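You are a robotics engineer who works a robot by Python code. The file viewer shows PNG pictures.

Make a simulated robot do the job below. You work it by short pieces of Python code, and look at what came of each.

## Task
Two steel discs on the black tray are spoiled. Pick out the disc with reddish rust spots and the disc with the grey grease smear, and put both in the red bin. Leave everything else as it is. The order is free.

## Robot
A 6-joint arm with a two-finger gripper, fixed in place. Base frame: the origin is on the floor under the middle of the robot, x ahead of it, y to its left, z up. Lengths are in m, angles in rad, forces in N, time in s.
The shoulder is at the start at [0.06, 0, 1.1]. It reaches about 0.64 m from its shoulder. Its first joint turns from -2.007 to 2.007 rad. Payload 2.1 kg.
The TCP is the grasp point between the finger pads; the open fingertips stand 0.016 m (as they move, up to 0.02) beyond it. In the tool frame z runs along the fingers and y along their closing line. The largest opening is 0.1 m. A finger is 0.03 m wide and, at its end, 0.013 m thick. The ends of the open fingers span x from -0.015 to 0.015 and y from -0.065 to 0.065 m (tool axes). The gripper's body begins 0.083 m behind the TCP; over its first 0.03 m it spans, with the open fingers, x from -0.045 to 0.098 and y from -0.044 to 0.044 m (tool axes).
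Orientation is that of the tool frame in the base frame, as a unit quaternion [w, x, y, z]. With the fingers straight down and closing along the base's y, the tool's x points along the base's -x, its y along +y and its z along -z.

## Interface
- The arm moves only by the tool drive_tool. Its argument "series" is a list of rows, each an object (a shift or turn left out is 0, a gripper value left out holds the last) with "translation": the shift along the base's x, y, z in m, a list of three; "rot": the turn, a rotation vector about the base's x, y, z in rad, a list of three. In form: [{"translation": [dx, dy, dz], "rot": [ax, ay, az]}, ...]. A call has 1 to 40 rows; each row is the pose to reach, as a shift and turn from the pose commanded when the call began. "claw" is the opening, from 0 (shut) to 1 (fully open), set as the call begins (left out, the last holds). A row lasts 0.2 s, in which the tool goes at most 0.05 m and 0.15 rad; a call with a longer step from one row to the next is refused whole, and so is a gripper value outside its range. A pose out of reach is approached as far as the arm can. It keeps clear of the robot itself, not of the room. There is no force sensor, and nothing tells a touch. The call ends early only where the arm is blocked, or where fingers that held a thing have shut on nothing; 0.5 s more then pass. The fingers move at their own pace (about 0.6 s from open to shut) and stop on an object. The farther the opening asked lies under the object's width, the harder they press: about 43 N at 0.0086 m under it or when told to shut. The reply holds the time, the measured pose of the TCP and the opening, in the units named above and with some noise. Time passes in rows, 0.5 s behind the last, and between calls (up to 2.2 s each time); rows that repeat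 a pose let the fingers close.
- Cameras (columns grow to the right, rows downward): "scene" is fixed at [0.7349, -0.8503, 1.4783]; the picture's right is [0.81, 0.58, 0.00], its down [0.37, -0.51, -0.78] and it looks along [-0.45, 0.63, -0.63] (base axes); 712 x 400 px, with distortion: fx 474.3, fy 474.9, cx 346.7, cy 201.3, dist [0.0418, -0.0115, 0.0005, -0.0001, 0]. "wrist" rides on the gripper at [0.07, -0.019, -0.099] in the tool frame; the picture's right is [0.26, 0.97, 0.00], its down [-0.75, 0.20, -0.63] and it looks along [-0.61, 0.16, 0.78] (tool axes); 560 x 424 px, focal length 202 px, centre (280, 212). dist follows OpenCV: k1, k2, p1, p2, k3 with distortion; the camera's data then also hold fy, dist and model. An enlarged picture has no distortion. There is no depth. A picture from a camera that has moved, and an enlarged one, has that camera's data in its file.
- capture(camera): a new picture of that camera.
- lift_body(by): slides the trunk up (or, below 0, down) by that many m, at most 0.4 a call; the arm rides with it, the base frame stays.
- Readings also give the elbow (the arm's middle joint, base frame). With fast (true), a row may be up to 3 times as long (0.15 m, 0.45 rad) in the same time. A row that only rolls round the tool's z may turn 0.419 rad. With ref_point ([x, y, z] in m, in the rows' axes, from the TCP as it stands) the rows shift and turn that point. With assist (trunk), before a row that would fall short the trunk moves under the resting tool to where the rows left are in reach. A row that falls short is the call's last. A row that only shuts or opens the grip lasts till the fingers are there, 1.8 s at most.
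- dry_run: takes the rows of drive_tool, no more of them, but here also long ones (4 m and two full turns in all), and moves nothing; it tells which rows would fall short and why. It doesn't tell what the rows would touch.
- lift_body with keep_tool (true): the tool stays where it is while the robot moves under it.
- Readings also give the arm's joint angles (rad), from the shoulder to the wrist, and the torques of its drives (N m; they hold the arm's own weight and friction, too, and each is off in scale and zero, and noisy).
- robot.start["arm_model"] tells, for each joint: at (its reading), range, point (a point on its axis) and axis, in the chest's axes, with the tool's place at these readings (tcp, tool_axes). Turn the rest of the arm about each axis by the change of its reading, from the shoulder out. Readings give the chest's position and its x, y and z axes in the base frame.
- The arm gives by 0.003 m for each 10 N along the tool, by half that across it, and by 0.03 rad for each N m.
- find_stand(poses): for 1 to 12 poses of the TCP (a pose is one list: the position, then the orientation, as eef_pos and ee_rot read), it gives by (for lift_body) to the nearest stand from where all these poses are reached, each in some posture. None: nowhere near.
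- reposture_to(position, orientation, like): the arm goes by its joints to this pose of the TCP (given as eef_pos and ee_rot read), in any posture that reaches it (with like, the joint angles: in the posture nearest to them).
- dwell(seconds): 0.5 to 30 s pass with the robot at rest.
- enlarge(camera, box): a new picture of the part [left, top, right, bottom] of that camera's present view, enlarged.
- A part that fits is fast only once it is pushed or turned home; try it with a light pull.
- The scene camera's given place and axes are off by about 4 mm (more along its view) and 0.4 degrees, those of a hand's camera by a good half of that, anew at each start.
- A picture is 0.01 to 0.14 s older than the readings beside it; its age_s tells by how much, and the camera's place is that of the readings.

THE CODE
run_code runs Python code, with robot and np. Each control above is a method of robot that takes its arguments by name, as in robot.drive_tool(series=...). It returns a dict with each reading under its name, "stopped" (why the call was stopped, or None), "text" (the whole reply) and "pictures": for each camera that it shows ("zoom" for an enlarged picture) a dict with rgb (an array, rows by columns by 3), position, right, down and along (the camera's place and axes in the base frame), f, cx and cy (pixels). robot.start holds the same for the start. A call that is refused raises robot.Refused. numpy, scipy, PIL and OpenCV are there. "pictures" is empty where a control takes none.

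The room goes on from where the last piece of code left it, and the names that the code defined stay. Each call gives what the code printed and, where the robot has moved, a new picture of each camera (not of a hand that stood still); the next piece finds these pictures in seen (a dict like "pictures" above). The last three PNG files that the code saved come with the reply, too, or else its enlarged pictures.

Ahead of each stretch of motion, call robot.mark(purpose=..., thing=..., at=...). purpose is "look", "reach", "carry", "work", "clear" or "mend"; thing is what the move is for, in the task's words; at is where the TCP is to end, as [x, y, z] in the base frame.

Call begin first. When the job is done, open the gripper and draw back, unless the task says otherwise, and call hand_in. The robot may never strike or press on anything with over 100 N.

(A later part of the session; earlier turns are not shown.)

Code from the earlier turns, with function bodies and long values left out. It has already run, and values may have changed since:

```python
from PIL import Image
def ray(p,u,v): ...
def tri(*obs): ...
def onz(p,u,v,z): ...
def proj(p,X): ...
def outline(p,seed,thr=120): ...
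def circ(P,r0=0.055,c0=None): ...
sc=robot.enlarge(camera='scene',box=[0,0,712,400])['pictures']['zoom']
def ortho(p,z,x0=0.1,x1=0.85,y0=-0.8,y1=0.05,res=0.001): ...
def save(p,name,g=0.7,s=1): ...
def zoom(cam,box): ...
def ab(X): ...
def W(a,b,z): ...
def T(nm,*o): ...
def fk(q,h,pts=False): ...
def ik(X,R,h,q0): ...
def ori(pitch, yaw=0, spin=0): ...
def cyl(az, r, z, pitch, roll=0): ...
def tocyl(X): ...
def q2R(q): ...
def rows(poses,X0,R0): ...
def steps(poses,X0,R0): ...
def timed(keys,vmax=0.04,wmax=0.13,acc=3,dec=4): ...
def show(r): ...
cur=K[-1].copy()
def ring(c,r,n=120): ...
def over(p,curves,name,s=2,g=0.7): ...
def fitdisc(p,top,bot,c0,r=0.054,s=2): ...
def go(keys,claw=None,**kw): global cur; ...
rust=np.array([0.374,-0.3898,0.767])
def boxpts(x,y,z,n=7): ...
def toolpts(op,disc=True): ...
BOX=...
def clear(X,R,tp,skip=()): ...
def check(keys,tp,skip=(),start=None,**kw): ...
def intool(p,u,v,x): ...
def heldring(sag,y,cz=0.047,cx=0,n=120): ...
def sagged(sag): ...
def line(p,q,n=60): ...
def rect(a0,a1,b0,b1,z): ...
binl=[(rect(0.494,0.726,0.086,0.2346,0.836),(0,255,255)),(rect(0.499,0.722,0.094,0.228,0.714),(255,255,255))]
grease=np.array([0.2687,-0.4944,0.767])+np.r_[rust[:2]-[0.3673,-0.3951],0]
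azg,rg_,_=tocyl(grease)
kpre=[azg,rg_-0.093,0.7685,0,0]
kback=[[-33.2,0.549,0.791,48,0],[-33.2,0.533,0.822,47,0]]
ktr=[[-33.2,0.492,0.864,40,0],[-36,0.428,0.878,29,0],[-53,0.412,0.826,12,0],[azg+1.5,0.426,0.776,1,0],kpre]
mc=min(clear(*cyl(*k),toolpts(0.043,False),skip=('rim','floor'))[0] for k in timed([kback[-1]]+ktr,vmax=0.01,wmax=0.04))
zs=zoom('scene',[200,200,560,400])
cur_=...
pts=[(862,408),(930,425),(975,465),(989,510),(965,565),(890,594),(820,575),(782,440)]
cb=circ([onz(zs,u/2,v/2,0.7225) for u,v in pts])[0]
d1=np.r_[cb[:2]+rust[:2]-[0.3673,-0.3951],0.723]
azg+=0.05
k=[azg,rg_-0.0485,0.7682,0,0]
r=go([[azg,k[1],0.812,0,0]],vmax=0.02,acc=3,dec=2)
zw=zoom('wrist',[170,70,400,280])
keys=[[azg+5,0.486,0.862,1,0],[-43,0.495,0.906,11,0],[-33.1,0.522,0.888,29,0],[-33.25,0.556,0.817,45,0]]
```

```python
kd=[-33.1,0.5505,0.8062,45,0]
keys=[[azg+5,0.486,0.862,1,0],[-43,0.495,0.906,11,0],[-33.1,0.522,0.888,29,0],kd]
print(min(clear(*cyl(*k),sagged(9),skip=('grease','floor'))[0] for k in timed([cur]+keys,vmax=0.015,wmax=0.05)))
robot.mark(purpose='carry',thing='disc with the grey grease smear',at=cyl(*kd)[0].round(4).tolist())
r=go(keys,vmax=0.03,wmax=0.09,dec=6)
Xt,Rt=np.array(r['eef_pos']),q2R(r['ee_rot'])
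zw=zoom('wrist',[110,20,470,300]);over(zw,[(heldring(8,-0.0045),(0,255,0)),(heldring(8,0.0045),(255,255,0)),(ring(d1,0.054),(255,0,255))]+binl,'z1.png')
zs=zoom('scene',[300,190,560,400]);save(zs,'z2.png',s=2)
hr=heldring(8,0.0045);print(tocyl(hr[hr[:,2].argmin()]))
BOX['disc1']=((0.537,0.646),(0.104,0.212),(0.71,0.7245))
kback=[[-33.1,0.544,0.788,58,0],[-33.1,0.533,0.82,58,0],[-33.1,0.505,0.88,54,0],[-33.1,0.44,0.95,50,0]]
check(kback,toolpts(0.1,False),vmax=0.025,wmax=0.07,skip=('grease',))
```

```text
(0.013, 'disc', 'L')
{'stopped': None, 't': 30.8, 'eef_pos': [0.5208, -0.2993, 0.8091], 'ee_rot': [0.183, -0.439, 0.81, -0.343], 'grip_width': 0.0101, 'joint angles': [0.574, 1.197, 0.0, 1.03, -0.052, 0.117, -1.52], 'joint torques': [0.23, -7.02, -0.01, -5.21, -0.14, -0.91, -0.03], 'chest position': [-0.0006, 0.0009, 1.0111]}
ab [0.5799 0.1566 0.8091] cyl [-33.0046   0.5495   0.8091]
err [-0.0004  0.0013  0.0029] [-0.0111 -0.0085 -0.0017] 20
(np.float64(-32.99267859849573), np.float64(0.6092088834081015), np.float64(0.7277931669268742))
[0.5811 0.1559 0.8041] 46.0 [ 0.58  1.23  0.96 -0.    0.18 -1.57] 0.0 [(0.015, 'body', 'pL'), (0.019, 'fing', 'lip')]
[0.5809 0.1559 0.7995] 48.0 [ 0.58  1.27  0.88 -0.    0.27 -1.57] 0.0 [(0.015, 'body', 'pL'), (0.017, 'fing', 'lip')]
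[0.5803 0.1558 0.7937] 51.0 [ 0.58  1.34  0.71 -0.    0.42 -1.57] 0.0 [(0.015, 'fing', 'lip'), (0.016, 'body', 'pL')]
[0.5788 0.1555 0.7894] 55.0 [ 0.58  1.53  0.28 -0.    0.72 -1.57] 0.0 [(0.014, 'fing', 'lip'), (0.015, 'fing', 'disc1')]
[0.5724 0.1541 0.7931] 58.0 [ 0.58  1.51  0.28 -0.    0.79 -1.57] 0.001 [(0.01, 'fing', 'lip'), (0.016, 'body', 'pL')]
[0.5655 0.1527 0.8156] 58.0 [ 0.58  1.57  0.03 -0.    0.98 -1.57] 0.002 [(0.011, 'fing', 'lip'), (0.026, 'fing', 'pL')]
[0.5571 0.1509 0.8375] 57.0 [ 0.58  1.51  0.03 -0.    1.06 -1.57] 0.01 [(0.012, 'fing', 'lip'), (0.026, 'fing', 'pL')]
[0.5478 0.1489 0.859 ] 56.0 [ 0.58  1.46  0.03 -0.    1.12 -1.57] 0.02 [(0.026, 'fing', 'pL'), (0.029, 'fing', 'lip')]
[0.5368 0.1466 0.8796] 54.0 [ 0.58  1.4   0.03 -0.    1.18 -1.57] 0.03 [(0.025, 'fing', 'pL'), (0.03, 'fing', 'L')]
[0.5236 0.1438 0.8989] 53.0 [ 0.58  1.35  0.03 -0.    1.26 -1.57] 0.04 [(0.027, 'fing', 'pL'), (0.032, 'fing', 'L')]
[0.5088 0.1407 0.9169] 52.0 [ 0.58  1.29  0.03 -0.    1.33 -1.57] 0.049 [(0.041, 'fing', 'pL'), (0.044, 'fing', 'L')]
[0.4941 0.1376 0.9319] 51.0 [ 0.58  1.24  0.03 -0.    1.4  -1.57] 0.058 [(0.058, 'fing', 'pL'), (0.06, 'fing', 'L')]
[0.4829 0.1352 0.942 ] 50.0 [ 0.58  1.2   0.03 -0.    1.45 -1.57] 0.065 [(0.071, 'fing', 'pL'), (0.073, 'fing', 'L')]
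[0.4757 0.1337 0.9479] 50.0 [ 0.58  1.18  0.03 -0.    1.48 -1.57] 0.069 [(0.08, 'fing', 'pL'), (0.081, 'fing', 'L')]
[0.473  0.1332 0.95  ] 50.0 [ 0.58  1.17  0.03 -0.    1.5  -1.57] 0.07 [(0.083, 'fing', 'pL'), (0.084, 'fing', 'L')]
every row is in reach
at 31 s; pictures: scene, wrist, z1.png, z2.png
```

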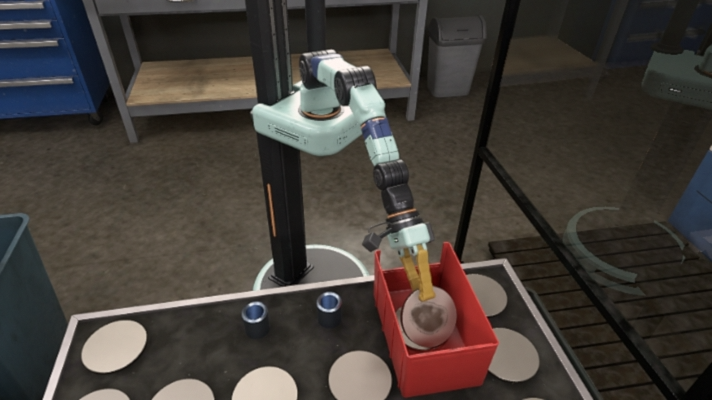

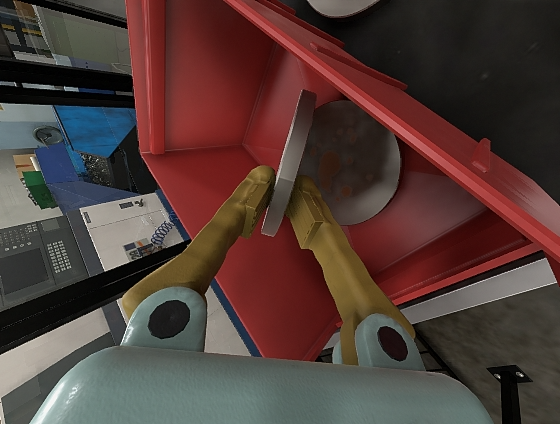

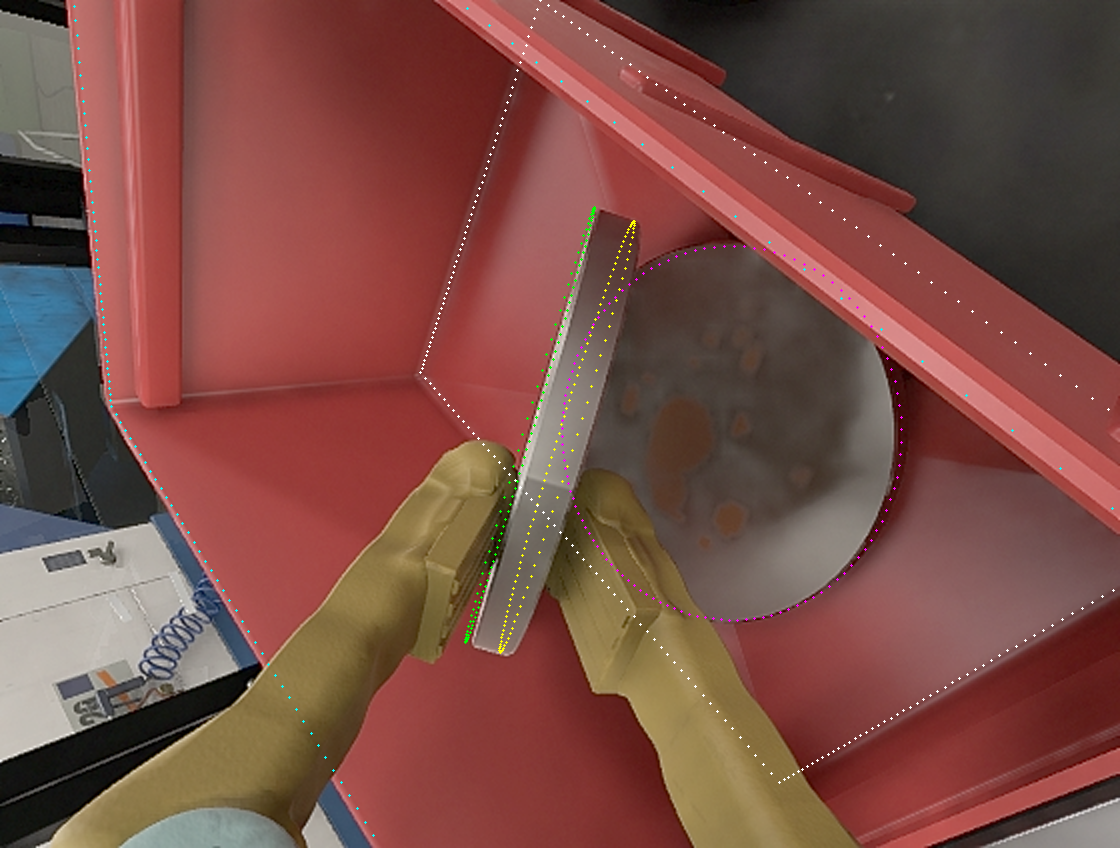

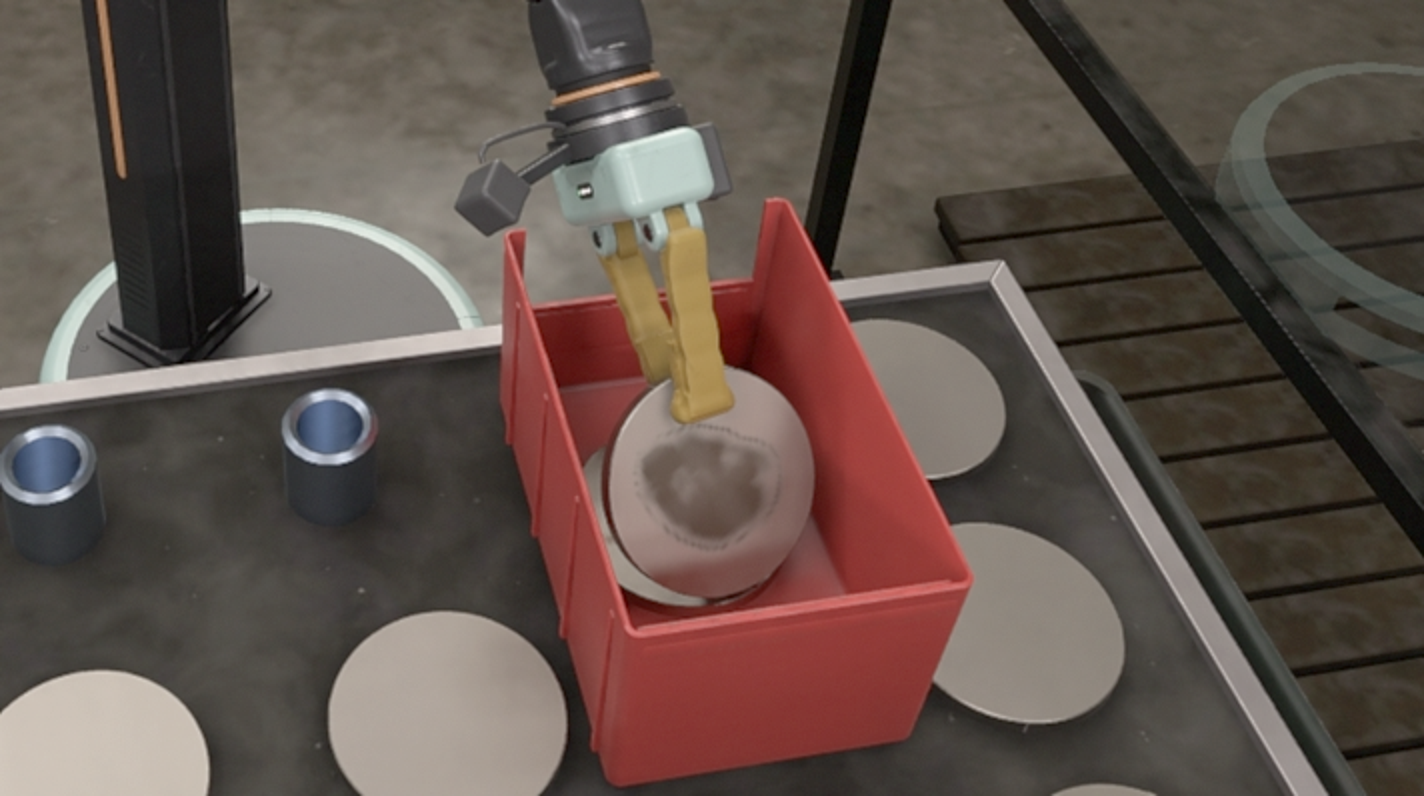

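```python
kback=[[-33.1,0.543,0.79,53,0],[-33.1,0.531,0.82,52,0],[-33.1,0.503,0.872,50,0],[-33.1,0.44,0.94,48,0]]
robot.mark(purpose='clear',thing='disc with the grey grease smear',at=cyl(*kback[-1])[0].round(4).tolist())
r=robot.drive_tool(series=[{}],claw=1);show(r)
check(kback,toolpts(0.1,False),vmax=0.022,wmax=0.06,skip=('grease',))
zs=zoom('scene',[300,190,560,400]);save(zs,'z2.png',s=2)
```

```text
{'stopped': None, 't': 33.2, 'eef_pos': [0.5221, -0.3004, 0.8066], 'ee_rot': [0.182, -0.442, 0.813, -0.334], 'grip_width': 0.1, 'joint angles': [0.578, 1.223, 0.0, 0.977, 0.009, 0.157, -1.58], 'joint torques': [0.4, -6.49, 0.08, -5.2, 0.04, -0.64, -0.09], 'chest position': [-0.0006, 0.0004, 1.0101]}
ab [0.5816 0.1568 0.8066] cyl [-33.0269   0.5512   0.8066]
[0.581  0.1559 0.8035] 46.0 [ 0.58  1.23  0.97 -0.    0.17 -1.57] 0.0 [(0.015, 'body', 'pL'), (0.019, 'fing', 'lip')]
[0.5806 0.1558 0.798 ] 48.0 [ 0.58  1.27  0.89 -0.    0.25 -1.57] 0.0 [(0.015, 'body', 'pL'), (0.016, 'fing', 'lip')]
[0.5787 0.1554 0.7919] 51.0 [ 0.58  1.32  0.77 -0.    0.37 -1.57] 0.0 [(0.013, 'fing', 'lip'), (0.014, 'fing', 'disc1')]
[0.5704 0.1537 0.7964] 53.0 [ 0.58  1.26  0.84 -0.    0.39 -1.57] 0.0 [(0.008, 'fing', 'lip'), (0.015, 'body', 'pL')]
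[0.5632 0.1522 0.817 ] 52.0 [ 0.58  1.14  1.   -0.    0.34 -1.57] 0.0 [(0.01, 'fing', 'lip'), (0.025, 'body', 'pL')]
[0.5542 0.1503 0.8369] 51.0 [ 0.58  1.03  1.15 -0.    0.3  -1.57] 0.0 [(0.011, 'fing', 'lip'), (0.025, 'fing', 'pL')]
[0.5442 0.1482 0.8562] 51.0 [ 0.58  0.92  1.27 -0.    0.26 -1.57] 0.0 [(0.023, 'fing', 'lip'), (0.025, 'fing', 'pL')]
[0.5328 0.1458 0.8747] 50.0 [ 0.58  0.81  1.39 -0.    0.24 -1.57] 0.0 [(0.025, 'fing', 'pL'), (0.03, 'fing', 'L')]
[0.5199 0.143  0.8922] 49.0 [ 0.58  0.71  1.5  -0.    0.22 -1.57] 0.0 [(0.025, 'fing', 'pL'), (0.03, 'fing', 'L')]
[0.5059 0.1401 0.9087] 49.0 [ 0.58  0.61  1.61 -0.    0.21 -1.57] 0.0 [(0.035, 'fing', 'pL'), (0.038, 'fing', 'L')]
[0.4923 0.1372 0.9227] 48.0 [ 0.58  0.52  1.7  -0.    0.2  -1.57] 0.0 [(0.05, 'fing', 'pL'), (0.053, 'fing', 'L')]
[0.482  0.1351 0.9323] 48.0 [ 0.58  0.46  1.76 -0.    0.2  -1.57] 0.0 [(0.063, 'fing', 'pL'), (0.065, 'fing', 'L')]
[0.4755 0.1337 0.9379] 48.0 [ 0.58  0.42  1.79 -0.    0.2  -1.57] 0.0 [(0.071, 'fing', 'pL'), (0.073, 'fing', 'L')]
[0.473  0.1332 0.94  ] 48.0 [ 0.58  0.4   1.81 -0.    0.2  -1.57] 0.0 [(0.074, 'fing', 'pL'), (0.075, 'fing', 'L')]
every row is in reach
at 33 s; pictures: scene, wrist, z2.png
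```

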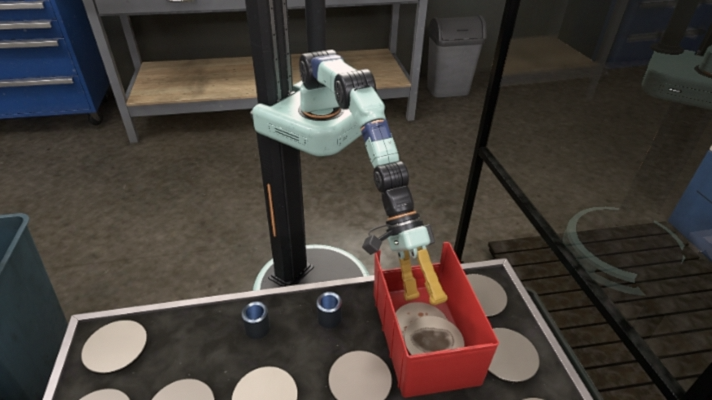

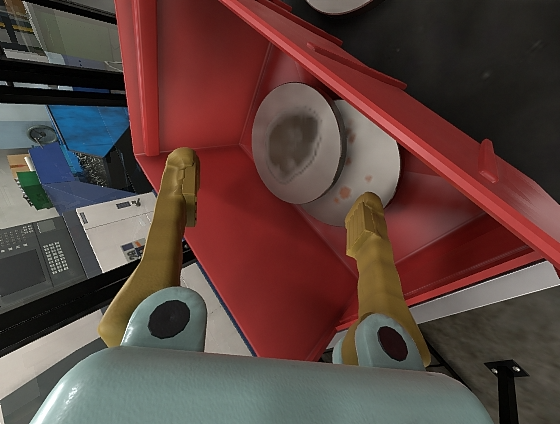

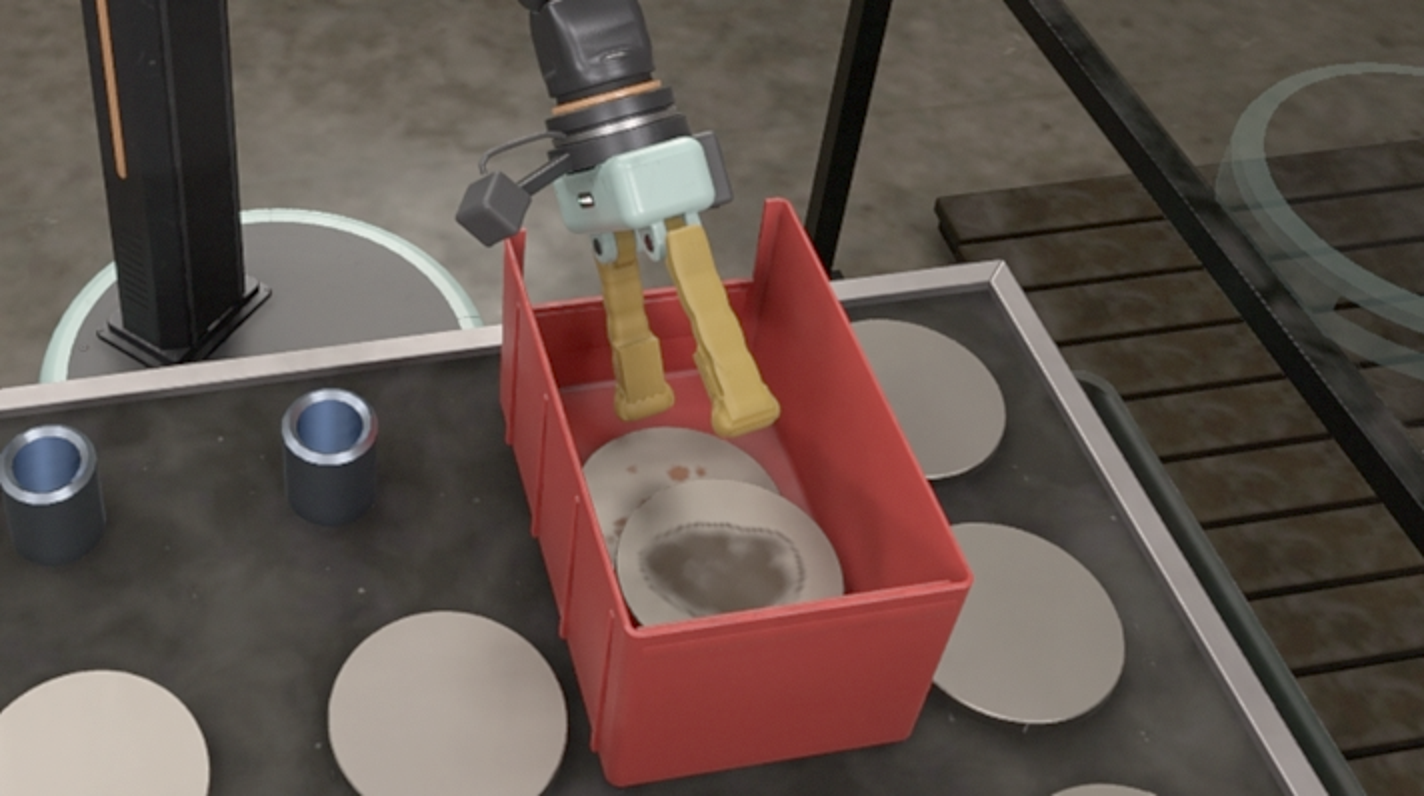

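```python
kback=[[-33.1,0.51,0.872,45,0],[-33.1,0.445,0.945,45,0]]
mc=min(clear(*cyl(*k),toolpts(0.1,False),skip=('grease',))[0] for k in timed([cur]+kback,vmax=0.01));print(mc);assert mc[0]>=0.012
robot.mark(purpose='clear',thing='disc with the grey grease smear',at=cyl(*kback[-1])[0].round(4).tolist())
r=go(kback,vmax=0.04)
save(zoom('wrist',[130,0,450,242]),'z1.png',s=2)
now=zoom('scene',[0,0,712,400])
Image.fromarray(np.vstack([sc['rgb'][220:],now['rgb'][220:]])).resize((1424,720)).save('z2.png')
```

```text
(0.016, 'body', 'pL')
{'stopped': None, 't': 35.3, 'eef_pos': [0.4337, -0.2441, 0.9422], 'ee_rot': [0.183, -0.44, 0.813, -0.335], 'grip_width': 0.1, 'joint angles': [0.579, 0.407, 0.0, 1.827, 0.023, 0.124, -1.593], 'joint torques': [-0.02, -5.11, 0.02, -4.53, -0.18, -0.63, -0.02], 'chest position': [-0.0006, 0.0004, 1.0101]}
ab [0.4793 0.1341 0.9422] cyl [-33.1525   0.4464   0.9422]
err [ 0.0009 -0.0011 -0.0028] [0.0035 0.0003 0.0002] 8
at 35 s; pictures: scene, wrist, z1.png, z2.png
```

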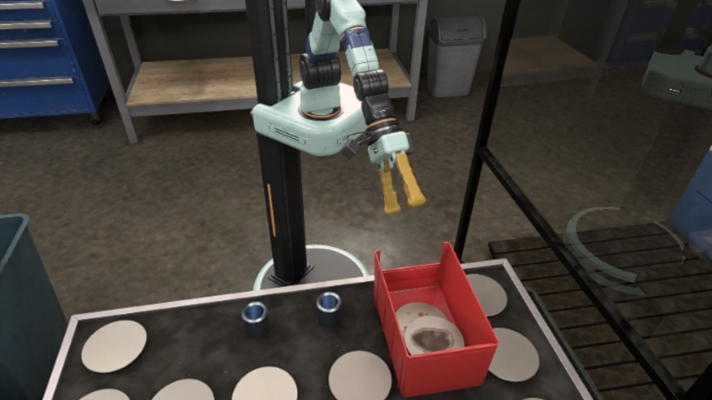

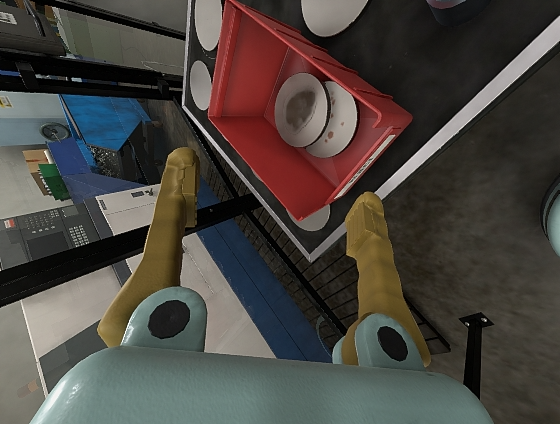

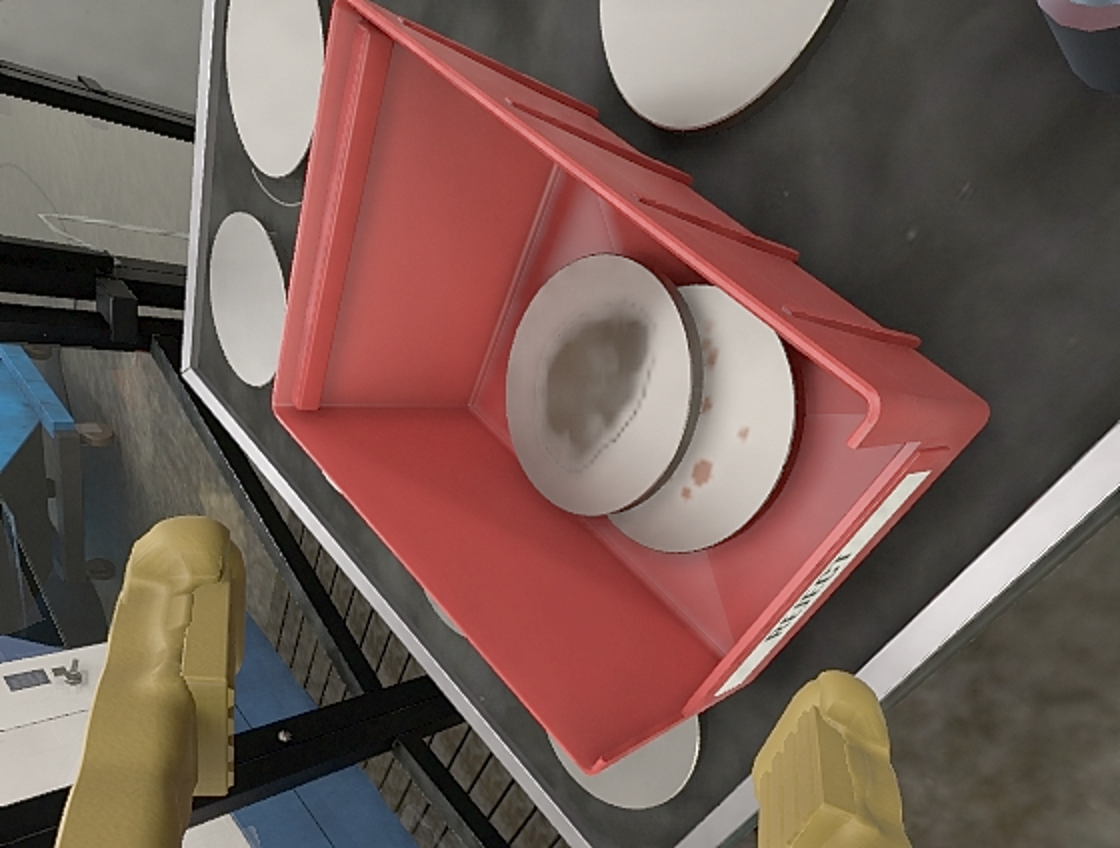

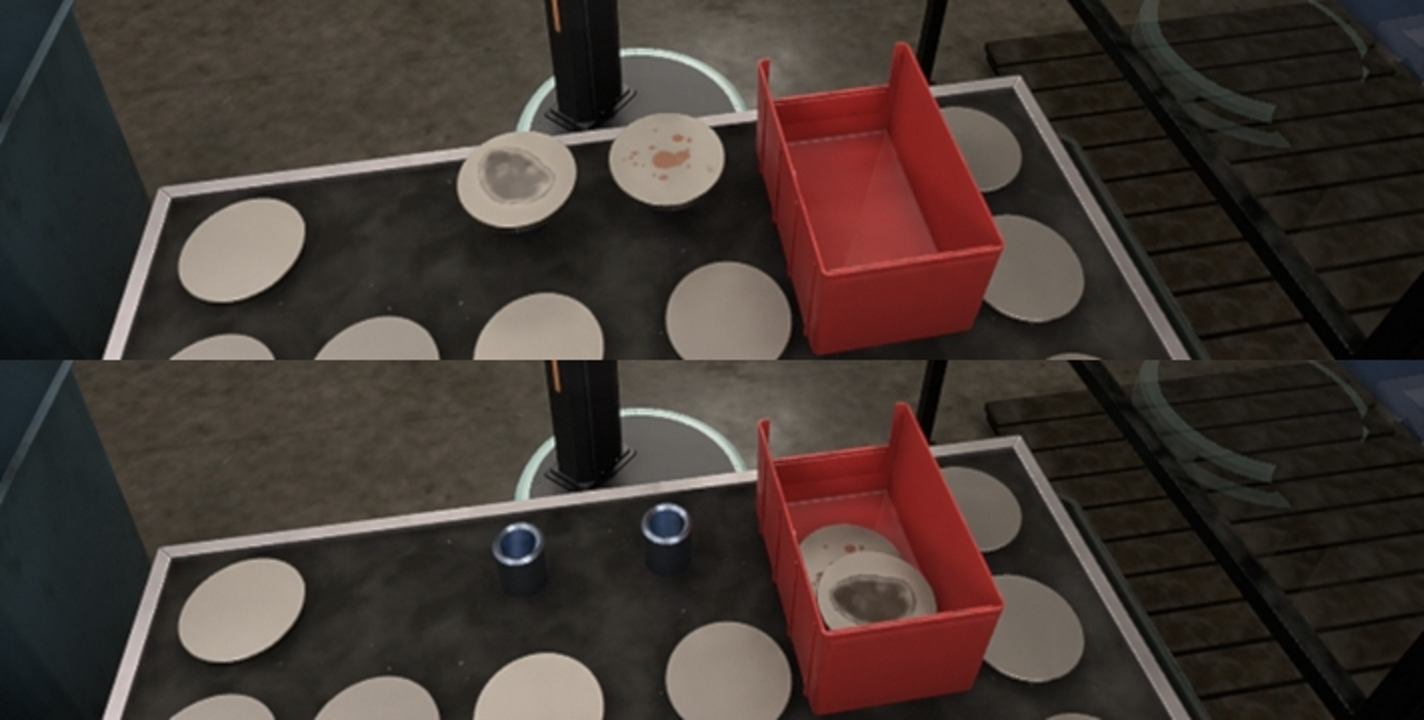

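Request:
hand_in()

```text
Handed in.
```

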